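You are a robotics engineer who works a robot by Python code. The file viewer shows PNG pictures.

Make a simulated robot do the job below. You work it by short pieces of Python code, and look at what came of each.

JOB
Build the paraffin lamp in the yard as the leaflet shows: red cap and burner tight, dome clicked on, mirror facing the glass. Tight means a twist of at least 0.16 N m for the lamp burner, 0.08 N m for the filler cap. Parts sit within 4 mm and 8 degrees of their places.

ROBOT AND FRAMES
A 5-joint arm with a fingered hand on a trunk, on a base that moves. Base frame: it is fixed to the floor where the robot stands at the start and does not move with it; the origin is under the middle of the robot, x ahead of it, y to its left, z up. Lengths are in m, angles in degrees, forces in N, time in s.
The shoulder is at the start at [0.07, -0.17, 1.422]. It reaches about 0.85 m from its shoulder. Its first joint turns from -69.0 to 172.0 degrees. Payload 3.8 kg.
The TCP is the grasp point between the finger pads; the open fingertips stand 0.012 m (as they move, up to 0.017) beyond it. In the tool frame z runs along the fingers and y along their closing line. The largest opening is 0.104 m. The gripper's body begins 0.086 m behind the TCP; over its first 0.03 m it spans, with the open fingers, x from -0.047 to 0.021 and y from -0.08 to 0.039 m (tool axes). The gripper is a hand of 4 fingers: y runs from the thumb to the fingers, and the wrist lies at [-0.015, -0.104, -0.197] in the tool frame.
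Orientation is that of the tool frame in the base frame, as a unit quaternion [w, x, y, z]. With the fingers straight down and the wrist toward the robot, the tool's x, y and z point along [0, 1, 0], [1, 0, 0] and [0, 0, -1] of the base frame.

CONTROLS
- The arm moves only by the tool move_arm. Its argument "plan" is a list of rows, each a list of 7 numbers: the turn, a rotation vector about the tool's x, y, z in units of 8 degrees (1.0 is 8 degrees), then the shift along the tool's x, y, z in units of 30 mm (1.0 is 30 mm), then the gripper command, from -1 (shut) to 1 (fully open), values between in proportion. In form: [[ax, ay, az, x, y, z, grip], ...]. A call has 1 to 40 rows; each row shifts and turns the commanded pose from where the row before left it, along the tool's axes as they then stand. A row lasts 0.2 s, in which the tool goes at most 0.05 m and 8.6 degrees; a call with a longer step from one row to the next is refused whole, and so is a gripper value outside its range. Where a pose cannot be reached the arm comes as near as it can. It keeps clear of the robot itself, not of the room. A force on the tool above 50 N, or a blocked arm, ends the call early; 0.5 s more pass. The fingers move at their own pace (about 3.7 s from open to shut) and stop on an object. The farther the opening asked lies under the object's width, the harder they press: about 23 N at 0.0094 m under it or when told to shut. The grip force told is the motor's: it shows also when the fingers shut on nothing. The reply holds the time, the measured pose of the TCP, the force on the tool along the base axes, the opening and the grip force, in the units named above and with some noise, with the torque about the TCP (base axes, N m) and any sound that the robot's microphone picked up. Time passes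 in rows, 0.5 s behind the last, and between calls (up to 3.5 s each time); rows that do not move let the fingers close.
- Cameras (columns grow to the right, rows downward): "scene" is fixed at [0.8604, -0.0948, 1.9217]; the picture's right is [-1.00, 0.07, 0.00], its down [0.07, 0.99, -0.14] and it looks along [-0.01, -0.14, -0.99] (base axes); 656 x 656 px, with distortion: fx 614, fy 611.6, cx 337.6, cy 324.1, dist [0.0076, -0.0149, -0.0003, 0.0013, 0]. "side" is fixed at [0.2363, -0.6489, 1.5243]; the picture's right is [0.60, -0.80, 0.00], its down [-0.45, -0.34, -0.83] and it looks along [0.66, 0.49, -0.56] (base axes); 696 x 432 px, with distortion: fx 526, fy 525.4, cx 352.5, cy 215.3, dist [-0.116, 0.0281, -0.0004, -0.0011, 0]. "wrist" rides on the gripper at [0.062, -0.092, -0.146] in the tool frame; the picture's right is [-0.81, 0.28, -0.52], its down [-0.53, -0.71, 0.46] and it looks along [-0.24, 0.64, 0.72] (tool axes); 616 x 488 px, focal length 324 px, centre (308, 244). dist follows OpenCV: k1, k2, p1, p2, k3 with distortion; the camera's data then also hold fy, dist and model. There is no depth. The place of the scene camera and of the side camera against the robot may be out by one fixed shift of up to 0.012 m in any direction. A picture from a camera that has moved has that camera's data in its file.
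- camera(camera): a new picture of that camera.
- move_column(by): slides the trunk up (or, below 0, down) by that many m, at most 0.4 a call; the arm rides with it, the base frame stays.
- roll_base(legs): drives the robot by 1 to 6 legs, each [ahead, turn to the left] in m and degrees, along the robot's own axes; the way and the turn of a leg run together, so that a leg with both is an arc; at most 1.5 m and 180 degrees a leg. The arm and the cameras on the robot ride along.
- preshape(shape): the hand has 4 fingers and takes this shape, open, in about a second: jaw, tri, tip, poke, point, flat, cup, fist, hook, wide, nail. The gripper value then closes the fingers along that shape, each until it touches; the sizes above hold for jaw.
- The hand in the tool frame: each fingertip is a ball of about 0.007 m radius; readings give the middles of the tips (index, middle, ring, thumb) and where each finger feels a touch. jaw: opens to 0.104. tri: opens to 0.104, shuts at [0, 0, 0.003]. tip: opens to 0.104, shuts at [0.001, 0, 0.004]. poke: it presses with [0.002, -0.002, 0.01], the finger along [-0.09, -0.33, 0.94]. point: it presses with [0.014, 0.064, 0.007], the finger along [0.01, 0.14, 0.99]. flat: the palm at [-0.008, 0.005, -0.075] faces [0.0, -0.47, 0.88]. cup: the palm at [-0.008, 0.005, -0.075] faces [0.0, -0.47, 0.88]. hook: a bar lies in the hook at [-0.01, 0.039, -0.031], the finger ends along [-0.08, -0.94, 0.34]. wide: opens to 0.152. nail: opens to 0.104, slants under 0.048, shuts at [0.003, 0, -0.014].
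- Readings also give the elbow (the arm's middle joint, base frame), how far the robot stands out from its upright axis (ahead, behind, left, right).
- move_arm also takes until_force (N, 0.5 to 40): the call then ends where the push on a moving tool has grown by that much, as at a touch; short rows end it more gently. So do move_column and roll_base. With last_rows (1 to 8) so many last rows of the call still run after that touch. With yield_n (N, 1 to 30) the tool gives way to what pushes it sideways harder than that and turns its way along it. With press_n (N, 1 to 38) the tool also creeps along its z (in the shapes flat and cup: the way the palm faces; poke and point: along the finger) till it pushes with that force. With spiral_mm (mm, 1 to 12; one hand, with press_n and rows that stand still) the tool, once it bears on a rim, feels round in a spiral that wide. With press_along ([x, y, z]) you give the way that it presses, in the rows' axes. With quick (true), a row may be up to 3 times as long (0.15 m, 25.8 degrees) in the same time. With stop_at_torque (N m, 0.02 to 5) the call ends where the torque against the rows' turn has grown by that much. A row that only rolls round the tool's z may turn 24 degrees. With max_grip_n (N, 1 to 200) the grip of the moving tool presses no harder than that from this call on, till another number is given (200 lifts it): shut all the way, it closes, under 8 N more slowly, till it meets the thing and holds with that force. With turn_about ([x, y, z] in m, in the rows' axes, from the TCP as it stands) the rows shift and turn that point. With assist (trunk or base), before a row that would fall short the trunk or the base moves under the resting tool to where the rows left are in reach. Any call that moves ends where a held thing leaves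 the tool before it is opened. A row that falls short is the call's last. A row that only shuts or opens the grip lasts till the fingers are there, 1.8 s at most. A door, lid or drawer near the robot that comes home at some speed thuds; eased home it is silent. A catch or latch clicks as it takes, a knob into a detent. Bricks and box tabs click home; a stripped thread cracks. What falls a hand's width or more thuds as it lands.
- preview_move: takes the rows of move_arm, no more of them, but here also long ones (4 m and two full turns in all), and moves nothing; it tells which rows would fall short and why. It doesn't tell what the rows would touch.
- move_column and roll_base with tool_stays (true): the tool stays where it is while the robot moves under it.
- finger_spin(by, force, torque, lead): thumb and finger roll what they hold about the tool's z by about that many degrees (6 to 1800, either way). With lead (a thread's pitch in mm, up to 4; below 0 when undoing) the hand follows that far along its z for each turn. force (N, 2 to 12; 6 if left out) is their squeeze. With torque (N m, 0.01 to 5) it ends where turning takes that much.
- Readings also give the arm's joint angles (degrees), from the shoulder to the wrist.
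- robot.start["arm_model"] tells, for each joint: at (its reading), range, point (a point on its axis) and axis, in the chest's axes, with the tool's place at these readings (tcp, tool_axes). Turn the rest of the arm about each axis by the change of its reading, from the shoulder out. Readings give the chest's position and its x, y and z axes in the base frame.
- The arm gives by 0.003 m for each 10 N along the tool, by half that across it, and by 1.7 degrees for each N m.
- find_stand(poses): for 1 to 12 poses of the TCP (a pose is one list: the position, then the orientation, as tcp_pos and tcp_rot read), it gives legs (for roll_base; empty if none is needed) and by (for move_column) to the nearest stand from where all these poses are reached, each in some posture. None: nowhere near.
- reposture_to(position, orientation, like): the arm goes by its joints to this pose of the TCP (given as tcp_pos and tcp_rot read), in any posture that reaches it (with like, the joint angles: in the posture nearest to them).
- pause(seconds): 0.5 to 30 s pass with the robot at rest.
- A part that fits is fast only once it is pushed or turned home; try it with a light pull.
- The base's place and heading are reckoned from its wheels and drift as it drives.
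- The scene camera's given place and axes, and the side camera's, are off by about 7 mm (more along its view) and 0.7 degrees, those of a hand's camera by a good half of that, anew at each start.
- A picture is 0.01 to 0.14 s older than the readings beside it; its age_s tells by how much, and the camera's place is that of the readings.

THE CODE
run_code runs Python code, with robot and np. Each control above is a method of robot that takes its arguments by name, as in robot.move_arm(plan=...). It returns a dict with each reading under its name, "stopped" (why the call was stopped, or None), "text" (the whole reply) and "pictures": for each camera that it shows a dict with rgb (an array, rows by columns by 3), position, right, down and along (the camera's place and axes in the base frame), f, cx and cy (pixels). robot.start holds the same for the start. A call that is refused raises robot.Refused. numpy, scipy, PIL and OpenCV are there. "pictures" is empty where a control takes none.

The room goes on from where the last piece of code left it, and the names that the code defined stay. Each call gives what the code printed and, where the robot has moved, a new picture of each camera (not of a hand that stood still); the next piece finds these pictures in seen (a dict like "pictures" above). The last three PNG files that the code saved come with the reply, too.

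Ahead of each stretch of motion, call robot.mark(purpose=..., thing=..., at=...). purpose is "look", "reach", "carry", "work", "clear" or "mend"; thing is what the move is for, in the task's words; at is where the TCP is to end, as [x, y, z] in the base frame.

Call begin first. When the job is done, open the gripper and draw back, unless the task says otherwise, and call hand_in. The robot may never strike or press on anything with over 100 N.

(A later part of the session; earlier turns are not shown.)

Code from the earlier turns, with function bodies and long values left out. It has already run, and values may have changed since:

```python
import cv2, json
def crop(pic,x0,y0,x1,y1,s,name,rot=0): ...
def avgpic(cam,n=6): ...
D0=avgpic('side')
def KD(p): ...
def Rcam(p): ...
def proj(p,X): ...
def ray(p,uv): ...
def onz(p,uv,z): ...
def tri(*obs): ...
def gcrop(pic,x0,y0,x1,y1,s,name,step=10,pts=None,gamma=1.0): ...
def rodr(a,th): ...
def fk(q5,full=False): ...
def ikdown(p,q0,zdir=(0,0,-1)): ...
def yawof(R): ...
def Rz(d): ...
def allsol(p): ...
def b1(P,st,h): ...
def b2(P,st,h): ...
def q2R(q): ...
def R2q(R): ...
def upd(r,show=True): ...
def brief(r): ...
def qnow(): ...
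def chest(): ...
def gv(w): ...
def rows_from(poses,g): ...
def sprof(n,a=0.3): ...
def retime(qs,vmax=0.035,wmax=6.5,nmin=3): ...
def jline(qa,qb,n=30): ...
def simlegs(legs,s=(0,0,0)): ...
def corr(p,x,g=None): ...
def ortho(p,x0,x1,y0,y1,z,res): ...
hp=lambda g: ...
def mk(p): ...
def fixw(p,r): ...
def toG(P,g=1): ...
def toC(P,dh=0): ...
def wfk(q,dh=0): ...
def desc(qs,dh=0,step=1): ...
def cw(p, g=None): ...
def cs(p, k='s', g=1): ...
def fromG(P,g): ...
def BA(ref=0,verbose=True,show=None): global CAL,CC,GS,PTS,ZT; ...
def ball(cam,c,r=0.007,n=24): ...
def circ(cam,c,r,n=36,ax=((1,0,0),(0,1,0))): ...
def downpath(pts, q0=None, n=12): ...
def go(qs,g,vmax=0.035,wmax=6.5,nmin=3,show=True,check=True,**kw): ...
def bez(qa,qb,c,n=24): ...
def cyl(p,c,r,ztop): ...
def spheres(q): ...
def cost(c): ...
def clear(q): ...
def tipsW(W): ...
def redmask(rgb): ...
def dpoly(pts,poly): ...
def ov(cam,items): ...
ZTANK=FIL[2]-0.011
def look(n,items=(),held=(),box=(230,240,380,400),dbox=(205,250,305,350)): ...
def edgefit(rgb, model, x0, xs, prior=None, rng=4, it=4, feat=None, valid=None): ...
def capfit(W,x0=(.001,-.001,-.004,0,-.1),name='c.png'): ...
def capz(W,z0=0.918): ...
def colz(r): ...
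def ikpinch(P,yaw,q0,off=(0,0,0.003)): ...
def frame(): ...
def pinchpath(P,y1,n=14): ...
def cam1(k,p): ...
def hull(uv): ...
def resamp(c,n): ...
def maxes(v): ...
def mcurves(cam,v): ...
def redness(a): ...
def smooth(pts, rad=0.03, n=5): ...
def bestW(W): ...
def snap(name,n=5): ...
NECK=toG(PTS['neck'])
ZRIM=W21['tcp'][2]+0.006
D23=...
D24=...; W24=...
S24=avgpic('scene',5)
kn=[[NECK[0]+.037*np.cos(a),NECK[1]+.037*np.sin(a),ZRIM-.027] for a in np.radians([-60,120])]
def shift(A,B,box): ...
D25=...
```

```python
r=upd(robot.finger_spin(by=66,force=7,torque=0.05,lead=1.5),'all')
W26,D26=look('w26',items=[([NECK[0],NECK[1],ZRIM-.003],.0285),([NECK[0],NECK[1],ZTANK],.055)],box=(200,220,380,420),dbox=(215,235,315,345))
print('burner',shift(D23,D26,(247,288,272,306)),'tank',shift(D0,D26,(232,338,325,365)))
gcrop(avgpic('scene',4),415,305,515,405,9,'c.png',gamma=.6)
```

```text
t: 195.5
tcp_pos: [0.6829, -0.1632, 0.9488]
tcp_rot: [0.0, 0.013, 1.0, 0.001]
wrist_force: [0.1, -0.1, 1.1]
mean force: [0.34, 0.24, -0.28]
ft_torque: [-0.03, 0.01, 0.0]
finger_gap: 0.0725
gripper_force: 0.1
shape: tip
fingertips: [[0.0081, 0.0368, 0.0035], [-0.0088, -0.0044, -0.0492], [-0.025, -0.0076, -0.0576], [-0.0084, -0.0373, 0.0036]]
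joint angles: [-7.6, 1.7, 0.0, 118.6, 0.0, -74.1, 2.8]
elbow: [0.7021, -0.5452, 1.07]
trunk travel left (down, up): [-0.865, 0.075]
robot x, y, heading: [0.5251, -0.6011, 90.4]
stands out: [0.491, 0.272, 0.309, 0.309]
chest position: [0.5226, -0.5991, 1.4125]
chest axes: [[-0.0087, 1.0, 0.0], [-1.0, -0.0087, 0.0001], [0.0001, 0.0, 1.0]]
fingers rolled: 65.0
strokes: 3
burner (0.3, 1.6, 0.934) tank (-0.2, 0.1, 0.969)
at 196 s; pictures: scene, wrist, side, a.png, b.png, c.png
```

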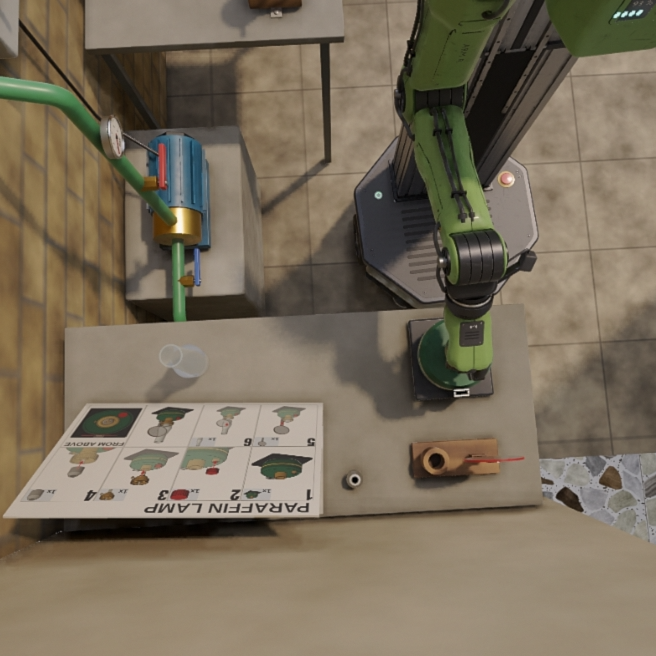

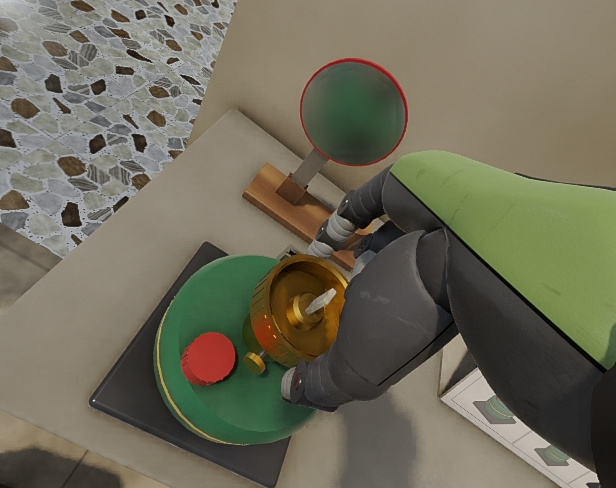

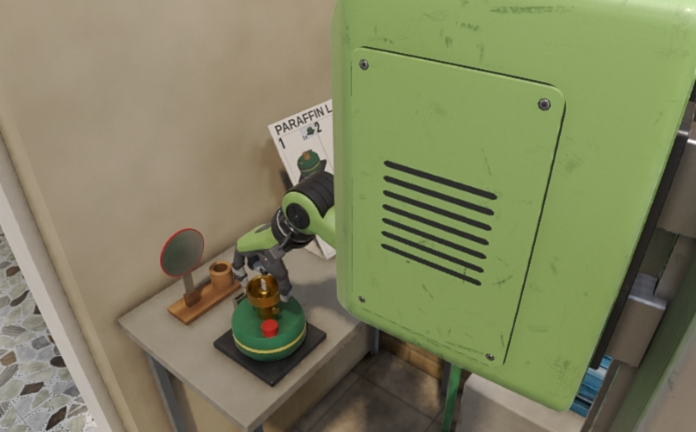

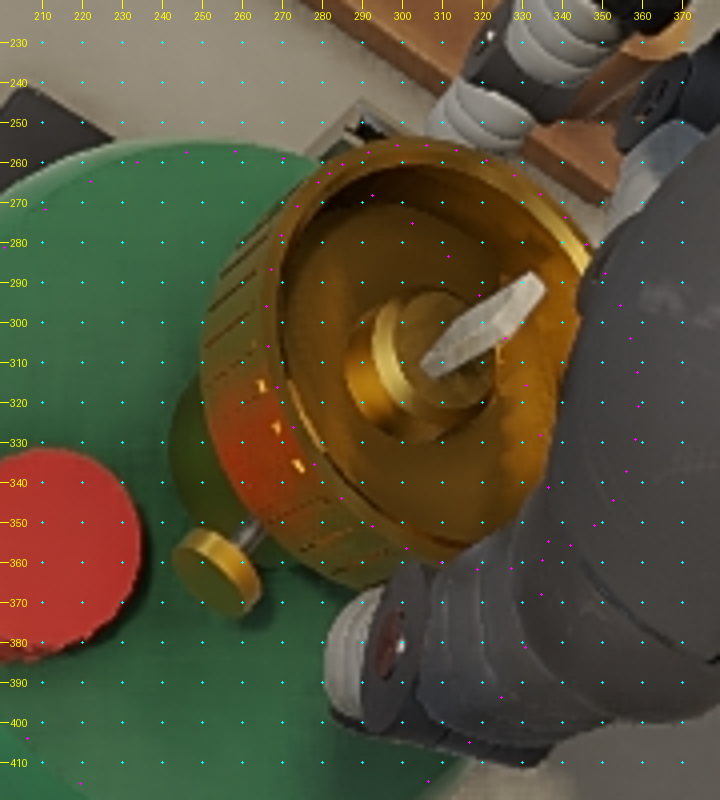

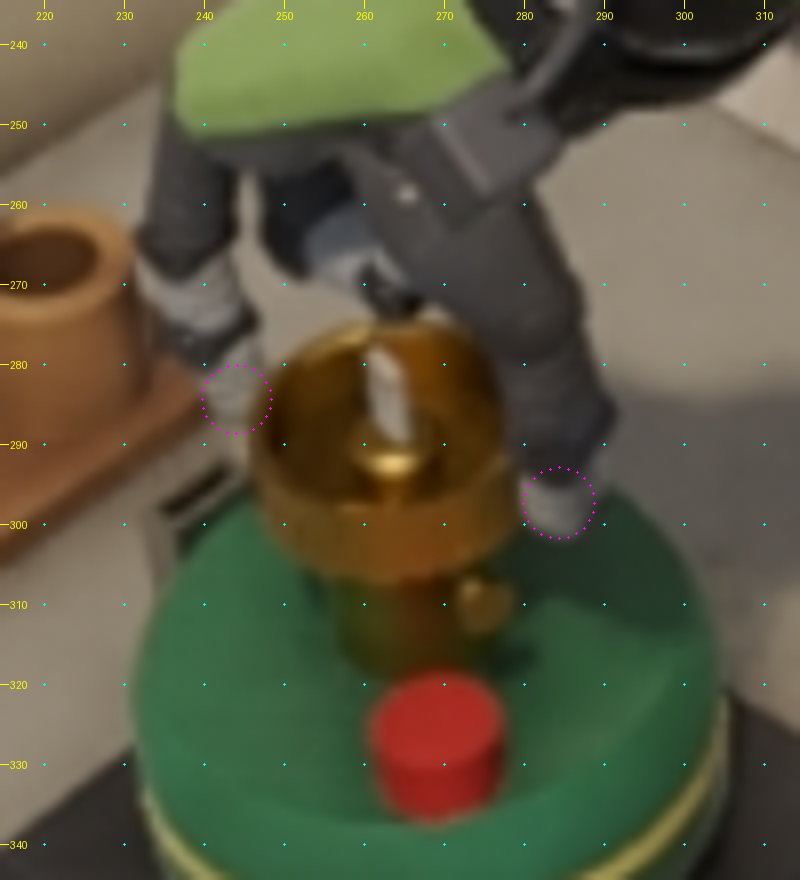

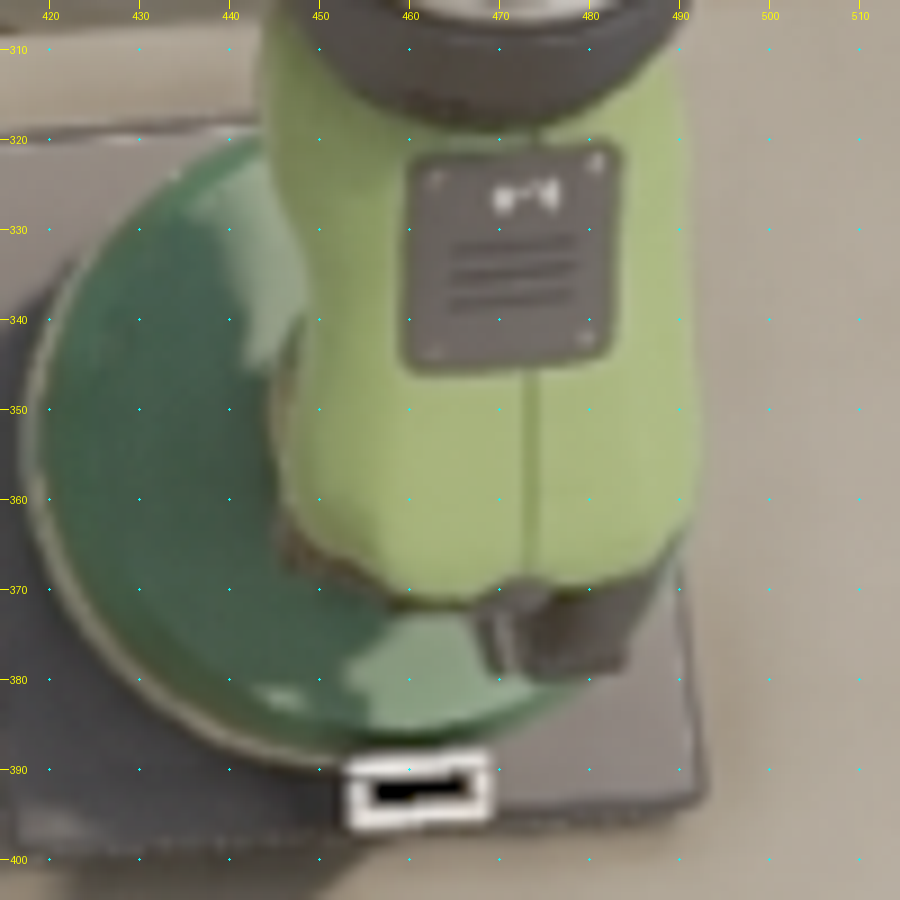

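```python
r=upd(robot.finger_spin(by=270,force=7,torque=0.05,lead=2),'all')
W27,D27=look('w27',items=[([NECK[0],NECK[1],ZRIM-.004],.0285),([NECK[0],NECK[1],ZTANK],.055)],box=(200,220,380,420),dbox=(215,235,315,345))
print('burner',shift(D23,D27,(247,288,272,306)),'tank',shift(D0,D27,(232,338,325,365)))
gcrop(avgpic('scene',4),415,305,515,405,9,'c.png',gamma=.6)
```

```text
t: 201.0
tcp_pos: [0.6829, -0.1631, 0.949]
tcp_rot: [0.0, 0.013, 1.0, 0.001]
wrist_force: [0.5, 0.3, 0.2]
mean force: [0.06, 0.59, 0.21]
ft_torque: [0.0, -0.01, -0.03]
finger_gap: 0.062
gripper_force: 0.0
shape: tip
fingertips: [[-0.0008, 0.0359, 0.0042], [-0.0094, -0.0034, -0.0524], [-0.0255, -0.0061, -0.059], [0.0004, -0.0382, 0.0025]]
joint angles: [-7.6, 1.7, 0.0, 118.6, 0.0, -74.1, 2.8]
elbow: [0.7021, -0.5452, 1.07]
trunk travel left (down, up): [-0.865, 0.075]
robot x, y, heading: [0.5251, -0.601, 90.4]
stands out: [0.491, 0.272, 0.309, 0.309]
chest position: [0.5227, -0.5991, 1.4125]
chest axes: [[-0.0087, 1.0, 0.0], [-1.0, -0.0087, 0.0001], [0.0001, 0.0, 1.0]]
fingers rolled: 35.0
strokes: 1
stopped: the twist at the wrist rose to the torque asked for
burner (0.5, 1.7, 0.97) tank (-0.1, 0.1, 0.969)
at 201 s; pictures: scene, wrist, side, a.png, b.png, c.png
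```

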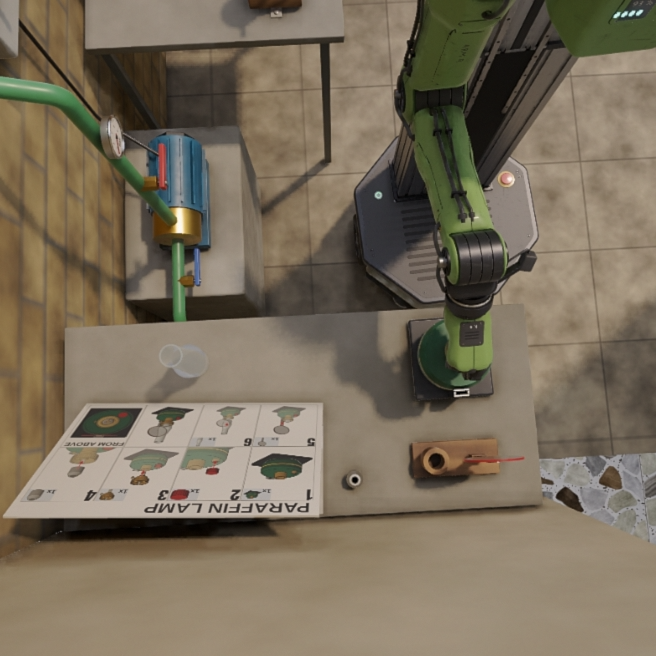

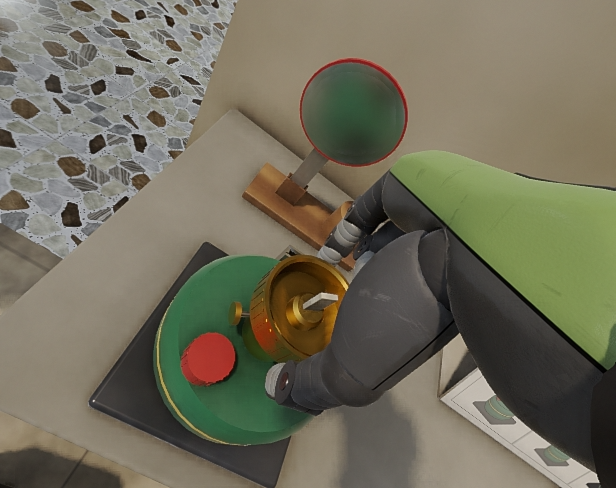

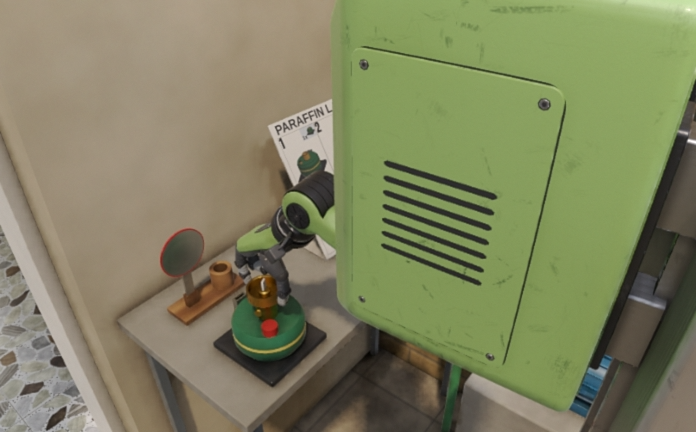

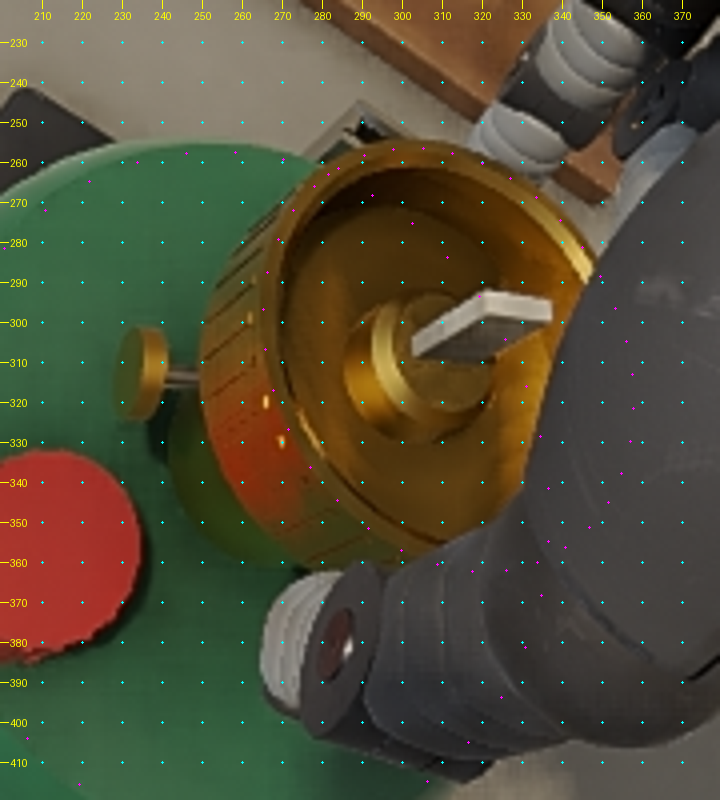

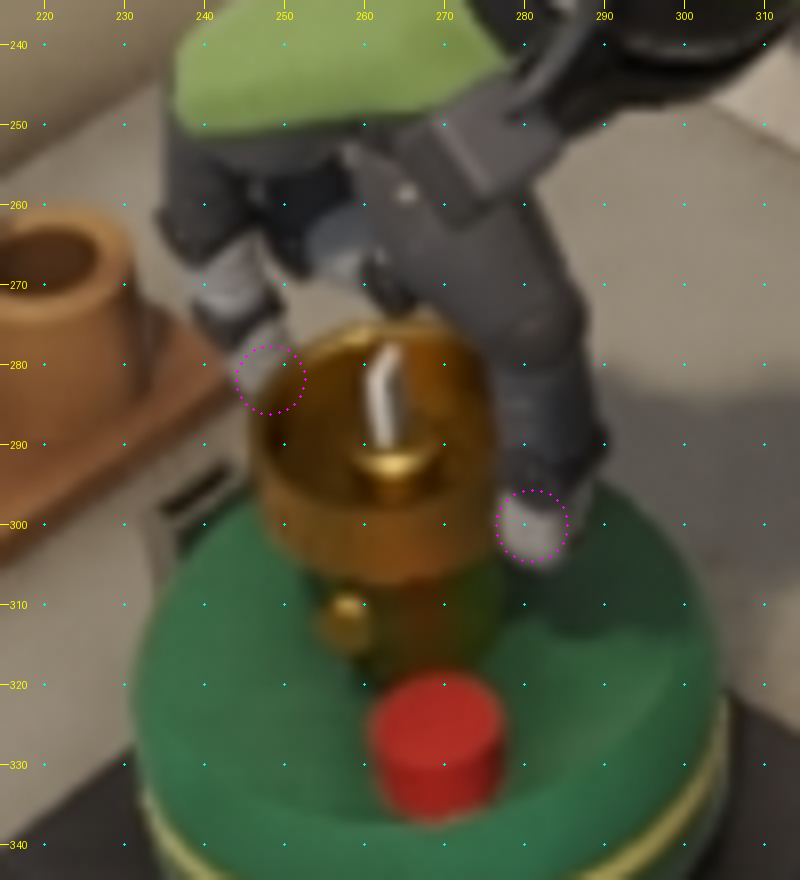

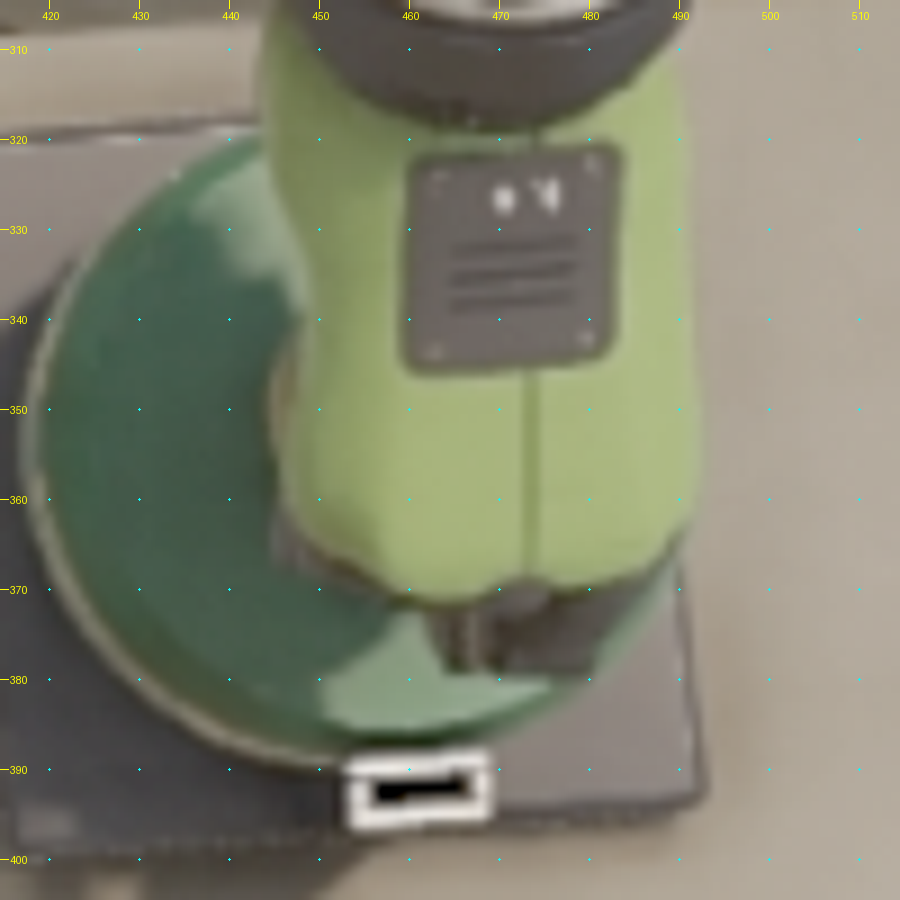

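```python
ZRIM2=ZRIM-0.0035
PB=[NECK[0],NECK[1]+0.0007,ZRIM2-0.008]
r=go(pinchpath(PB,117),gv(0.068),wmax=6)
r=upd(robot.move_arm(plan=[[0,0,0,0,0,0,-1]],max_grip_n=14))
W28=snap('w28');D28=avgpic('side',3)
r=go(pinchpath(None,84),-1,wmax=3,stop_at_torque=0.21,show='all')
r2=upd(robot.pause(seconds=0.5))
W29,D29=look('w29',items=[([NECK[0],NECK[1],ZRIM2],.0285),([NECK[0],NECK[1],ZTANK],.055)],box=(200,220,380,420),dbox=(215,235,315,345))
print('burner',shift(D23,D29,(247,288,272,306)),'tank',shift(D0,D29,(232,338,325,365)),shift(D0,D29,(210,330,230,355)),shift(D0,D29,(310,322,332,348)))
```

```text
t: 203.2 | tcp_pos: [0.6828, -0.1635, 0.9488] | tcp_rot: [0.172, -0.23, 0.957, 0.04] | wrist_force: [0.9, -0.4, -0.3] | ft_torque: [0.04, -0.03, 0.0] | finger_gap: 0.0684 | gripper_force: 0.1 | joint angles: [-10.1, -1.8, 0.0, 119.5, 0.0, -68.1, -34.3] | joints allow a turn about the tool's z of: [0.0, 0.0] | robot x, y, heading: [0.5251, -0.601, 90.4] | chest position: [0.5227, -0.5989, 1.4125]
t: 204.9 | tcp_pos: [0.6824, -0.1633, 0.9488] | tcp_rot: [0.172, -0.229, 0.957, 0.04] | wrist_force: [0.0, 1.3, -0.5] | mean force: [-0.07, 0.59, -0.16] | ft_torque: [0.03, 0.02, 0.04] | finger_gap: 0.0512 | gripper_force: 14.3 | touch: [[0.0005, 0.0285, 0.0038], -, -, [0.0005, -0.028, 0.0027]] | joint angles: [-10.1, -1.8, 0.0, 119.5, 0.0, -68.0, -34.3] | joints allow a turn about the tool's z of: [0.0, 0.0] | robot x, y, heading: [0.5251, -0.601, 90.4] | chest position: [0.5224, -0.5988, 1.4125]
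t: 208.6
tcp_pos: [0.6848, -0.1631, 0.9501]
tcp_rot: [-0.025, 0.051, 0.998, 0.002]
wrist_force: [-1.7, 0.1, -0.4]
ft_torque: [0.01, -0.01, 0.04]
finger_gap: 0.0498
gripper_force: 14.0
shape: tip
fingertips: [[0.0004, 0.0331, 0.004], [-0.0086, -0.0019, -0.0596], [-0.0242, -0.0042, -0.0647], [0.0001, -0.0327, 0.0028]]
touch: [[0.0001, 0.0291, 0.0045], -, -, [0.0003, -0.0286, 0.0029]]
joint angles: [-8.0, 2.3, 0.0, 118.8, 0.0, -73.6, 8.5]
elbow: [0.7052, -0.545, 1.0727]
joints allow a turn about the tool's z of: [0.0, 0.0]
trunk travel left (down, up): [-0.865, 0.075]
robot x, y, heading: [0.5251, -0.601, 90.4]
stands out: [0.489, 0.272, 0.309, 0.309]
chest position: [0.5222, -0.599, 1.4125]
chest axes: [[-0.0087, 1.0, 0.0], [-1.0, -0.0087, -0.0002], [-0.0002, 0.0, 1.0]]
t: 209.1 | tcp_pos: [0.6849, -0.163, 0.95] | tcp_rot: [-0.025, 0.051, 0.998, 0.002] | wrist_force: [-2.7, 0.1, -0.2] | mean force: [-1.34, 0.18, 0.12] | ft_torque: [0.02, -0.03, 0.06] | finger_gap: 0.0498 | gripper_force: 13.8 | touch: [[-0.0005, 0.0289, 0.0039], -, -, [-0.0004, -0.0294, 0.0041]] | joint angles: [-8.0, 2.3, 0.0, 118.8, 0.0, -73.7, 8.6] | robot x, y, heading: [0.5251, -0.601, 90.4] | chest position: [0.5223, -0.599, 1.4125]
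burner (0.4, 1.6, 0.934) tank (-0.1, 0.1, 0.97) (-2.3, 2.2, 0.697) (0.0, 0.1, 0.999)
at 209 s; pictures: scene, wrist, side, a.png, b.png
```

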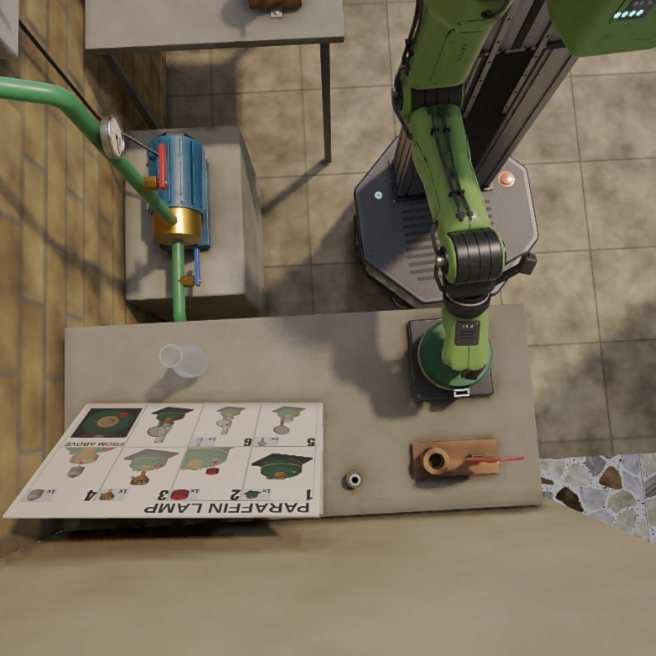

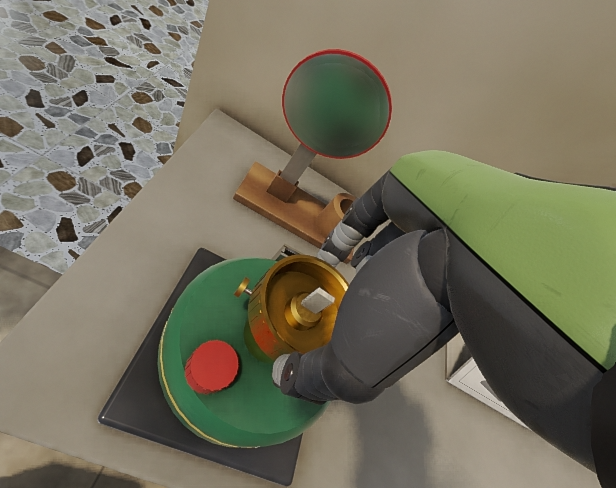

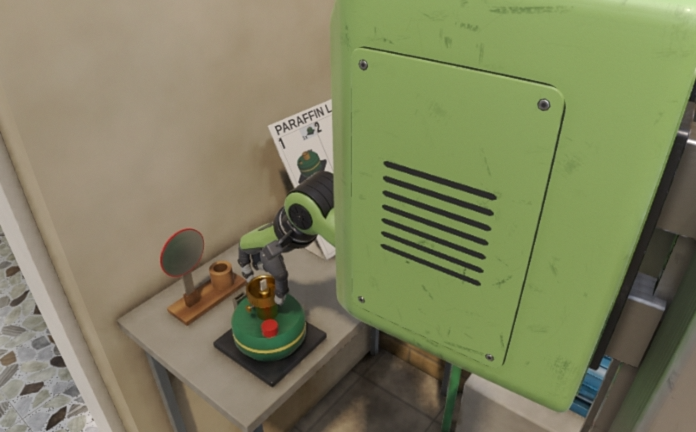

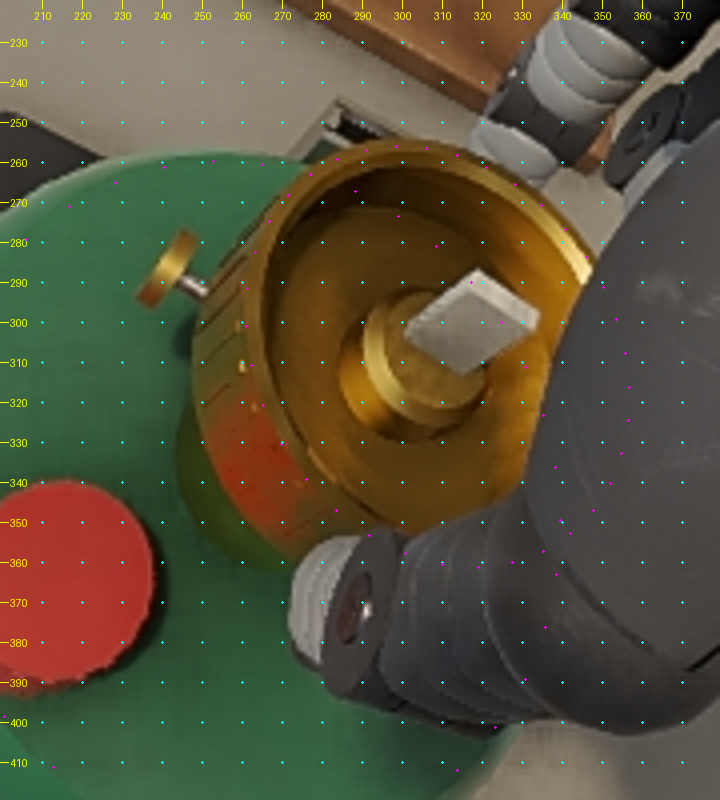

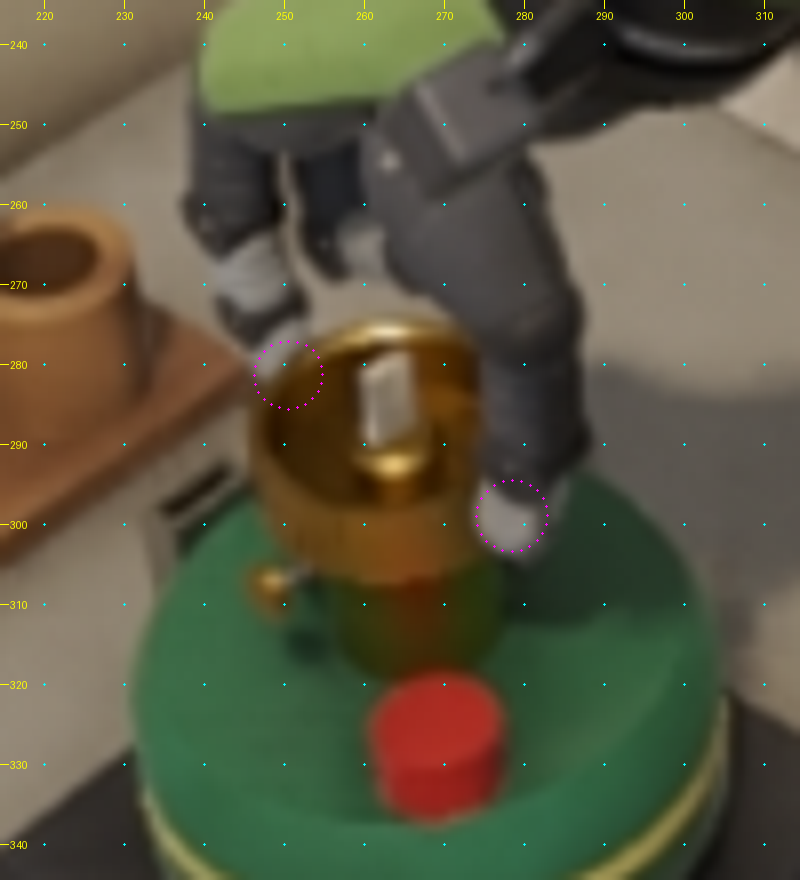

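```python
r=upd(robot.finger_spin(by=200,force=9,torque=0.08,lead=1.5),'all')
W30,D30=look('w30',items=[([NECK[0],NECK[1],ZRIM2],.0285),([NECK[0],NECK[1],ZTANK],.055)],box=(200,220,380,420),dbox=(215,235,315,345))
print('burner',shift(D23,D30,(247,288,272,306)),'tank',shift(D0,D30,(232,338,325,365)),shift(D0,D30,(310,322,332,348)))
gcrop(avgpic('scene',4),415,305,515,405,9,'c.png',gamma=.6)
```

```text
t: 218.0
tcp_pos: [0.6845, -0.1634, 0.9499]
tcp_rot: [-0.025, 0.053, 0.998, 0.001]
wrist_force: [-0.6, 0.0, -0.4]
ft_torque: [0.01, -0.01, 0.0]
finger_gap: 0.0622
gripper_force: 0.1
shape: tip
fingertips: [[-0.0016, 0.0366, 0.0045], [-0.0086, -0.0017, -0.0509], [-0.0248, -0.0048, -0.0596], [0.0009, -0.0382, 0.0034]]
joint angles: [-8.0, 2.3, 0.0, 118.8, 0.0, -73.7, 8.6]
elbow: [0.7052, -0.545, 1.0727]
trunk travel left (down, up): [-0.865, 0.075]
robot x, y, heading: [0.5251, -0.6011, 90.4]
stands out: [0.49, 0.272, 0.309, 0.309]
chest position: [0.5223, -0.5991, 1.4125]
chest axes: [[-0.0088, 1.0, 0.0], [-1.0, -0.0088, -0.0002], [-0.0002, 0.0, 1.0]]
fingers rolled: 133.0
strokes: 4
stopped: the twist at the wrist rose to the torque asked for
burner (0.3, 2.0, 0.97) tank (-0.1, 0.1, 0.969) (0.0, 0.1, 0.998)
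at 218 s; pictures: scene, wrist, side, a.png, b.png, c.png
```

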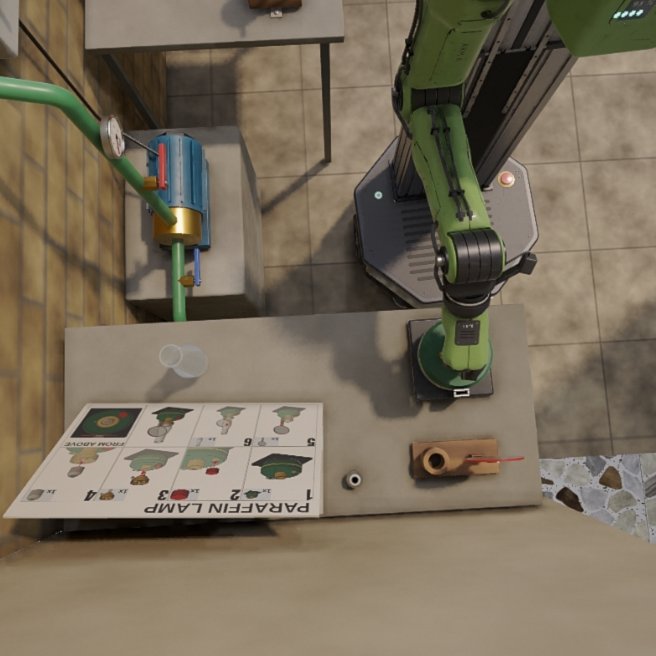

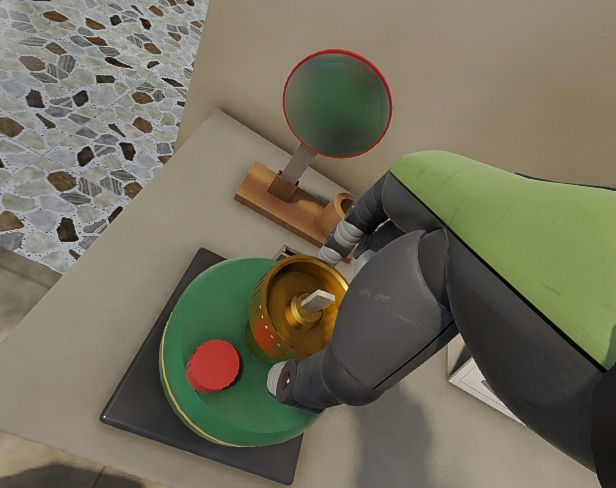

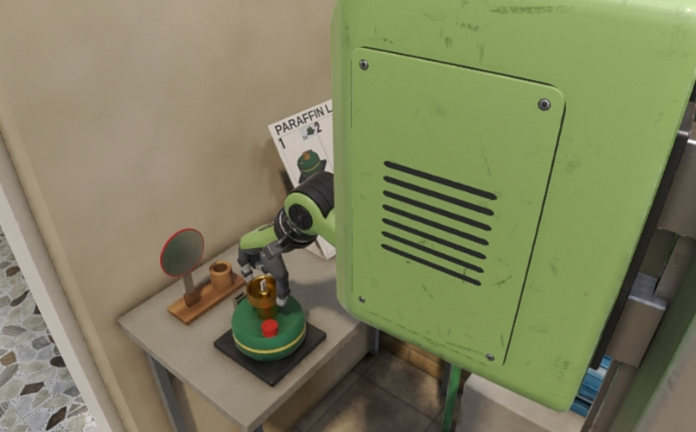

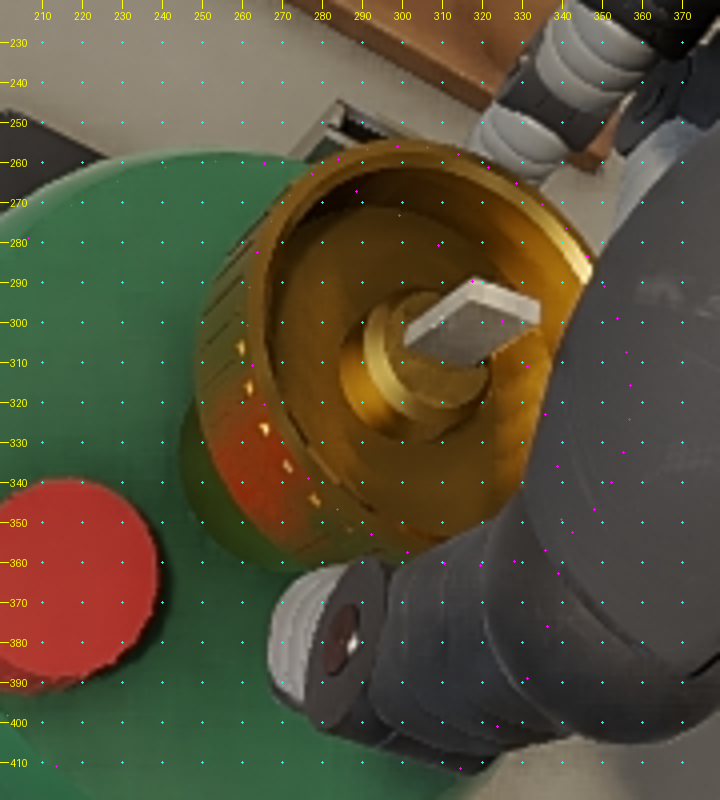

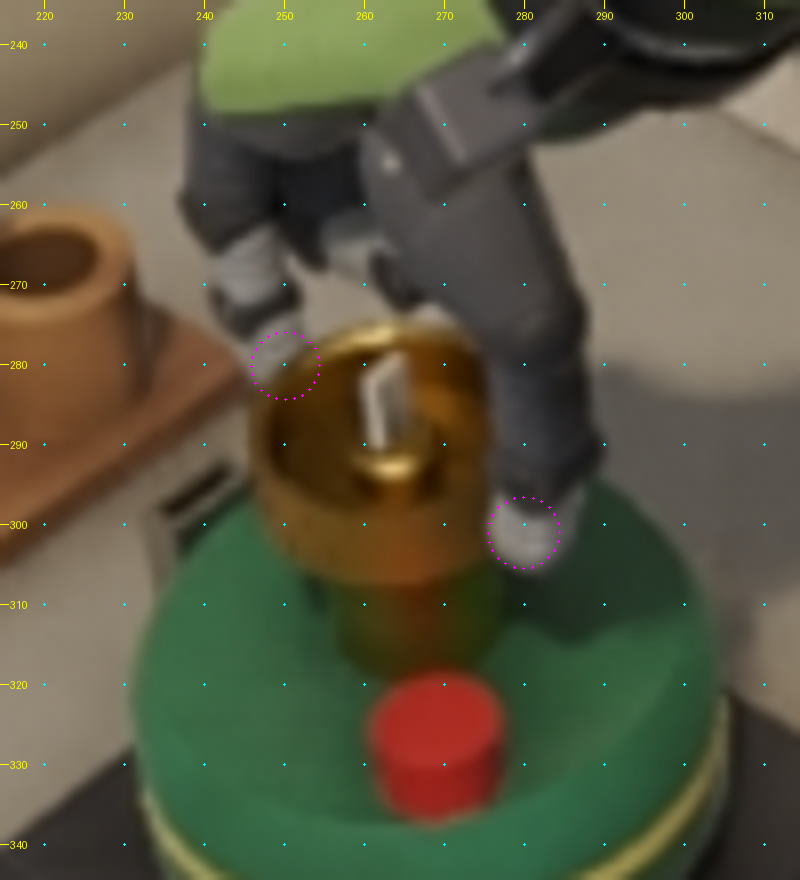

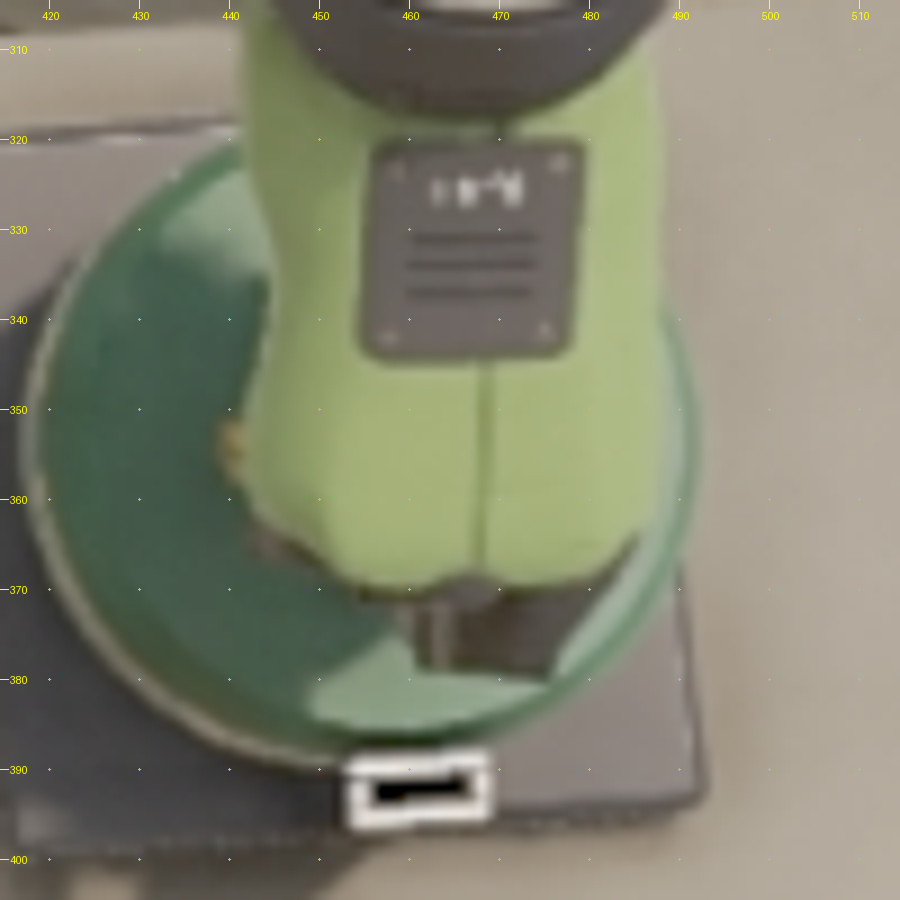

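```python
ZRIM2=ZRIM-0.0042
PB=[NECK[0],NECK[1]+0.0007,ZRIM2-0.008]
r=go(pinchpath(PB,114),gv(0.066),wmax=6)
r=upd(robot.move_arm(plan=[[0,0,0,0,0,0,-1]],max_grip_n=14))
r=go(pinchpath(None,82),-1,wmax=2.5,stop_at_torque=0.19,show='all')
r2=upd(robot.pause(seconds=0.5))
W31,D31=look('w31',items=[([NECK[0],NECK[1],ZRIM2],.0285),([NECK[0],NECK[1],ZTANK],.055)],box=(200,220,380,420),dbox=(215,235,315,345))
print('tank',shift(D0,D31,(232,338,325,365)),shift(D0,D31,(310,322,332,348)))
gcrop(avgpic('scene',4),415,305,515,405,9,'c.png',gamma=.6)
```

```text
t: 220.3 | tcp_pos: [0.6853, -0.1624, 0.9461] | tcp_rot: [0.151, -0.203, 0.967, 0.033] | wrist_force: [-0.5, -1.3, 0.2] | ft_torque: [-0.02, 0.0, 0.0] | finger_gap: 0.0682 | gripper_force: 0.1 | joint angles: [-9.5, -1.3, 0.0, 119.1, 0.0, -69.0, -29.9] | joints allow a turn about the tool's z of: [0.0, 0.0] | robot x, y, heading: [0.5251, -0.601, 90.4] | chest position: [0.5226, -0.5989, 1.4125]
t: 221.8 | tcp_pos: [0.6857, -0.1622, 0.9461] | tcp_rot: [0.151, -0.202, 0.967, 0.033] | wrist_force: [-0.3, 0.5, 0.6] | mean force: [0.22, 0.32, 0.4] | ft_torque: [-0.04, -0.04, -0.02] | finger_gap: 0.0512 | gripper_force: 14.0 | touch: [[0.0004, 0.0288, 0.0047], -, -, [0.0003, -0.0283, 0.0034]] | joint angles: [-9.5, -1.2, 0.0, 119.0, 0.0, -69.0, -29.9] | joints allow a turn about the tool's z of: [0.0, 0.0] | robot x, y, heading: [0.5251, -0.601, 90.4] | chest position: [0.5226, -0.599, 1.4125]
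t: 223.7
tcp_pos: [0.6819, -0.1617, 0.9467]
tcp_rot: [0.1, -0.14, 0.985, 0.016]
wrist_force: [4.5, -0.3, -0.3]
ft_torque: [0.03, 0.01, 0.25]
finger_gap: 0.0494
gripper_force: 13.8
shape: tip
fingertips: [[0.0014, 0.0317, 0.0037], [-0.0091, -0.0021, -0.0593], [-0.0256, -0.0038, -0.0663], [-0.0039, -0.0355, 0.0027]]
touch: [[0.0012, 0.0265, 0.004], -, -, [-0.0041, -0.0283, 0.0036]]
joint angles: [-8.0, -0.8, 0.0, 118.4, 0.0, -71.7, -20.0]
elbow: [0.6882, -0.5469, 1.0706]
joints allow a turn about the tool's z of: [0.0, 0.0]
trunk travel left (down, up): [-0.864, 0.076]
robot x, y, heading: [0.5251, -0.6011, 90.4]
stands out: [0.485, 0.272, 0.309, 0.309]
chest position: [0.5249, -0.5992, 1.4122]
chest axes: [[-0.0082, 1.0, 0.0001], [-1.0, -0.0082, 0.0013], [0.0013, -0.0001, 1.0]]
stopped in row 7: the torque grew by the amount asked; the commanded pose is now the measured one
t: 224.2 | tcp_pos: [0.6811, -0.1629, 0.9462] | tcp_rot: [0.1, -0.142, 0.985, 0.015] | wrist_force: [4.5, -0.5, 0.7] | mean force: [4.48, -0.12, 0.2] | ft_torque: [0.01, -0.02, 0.33] | finger_gap: 0.049 | gripper_force: 14.0 | touch: [[0.0001, 0.0266, 0.0036], -, -, [-0.0024, -0.0301, 0.0021]] | joint angles: [-8.0, -0.8, 0.0, 118.4, 0.0, -71.9, -20.2] | robot x, y, heading: [0.5251, -0.6011, 90.4] | chest position: [0.5244, -0.5992, 1.4121]
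tank (-0.1, 0.1, 0.97) (0.0, -0.2, 0.977)
at 224 s; pictures: scene, wrist, side, a.png, b.png, c.png
```

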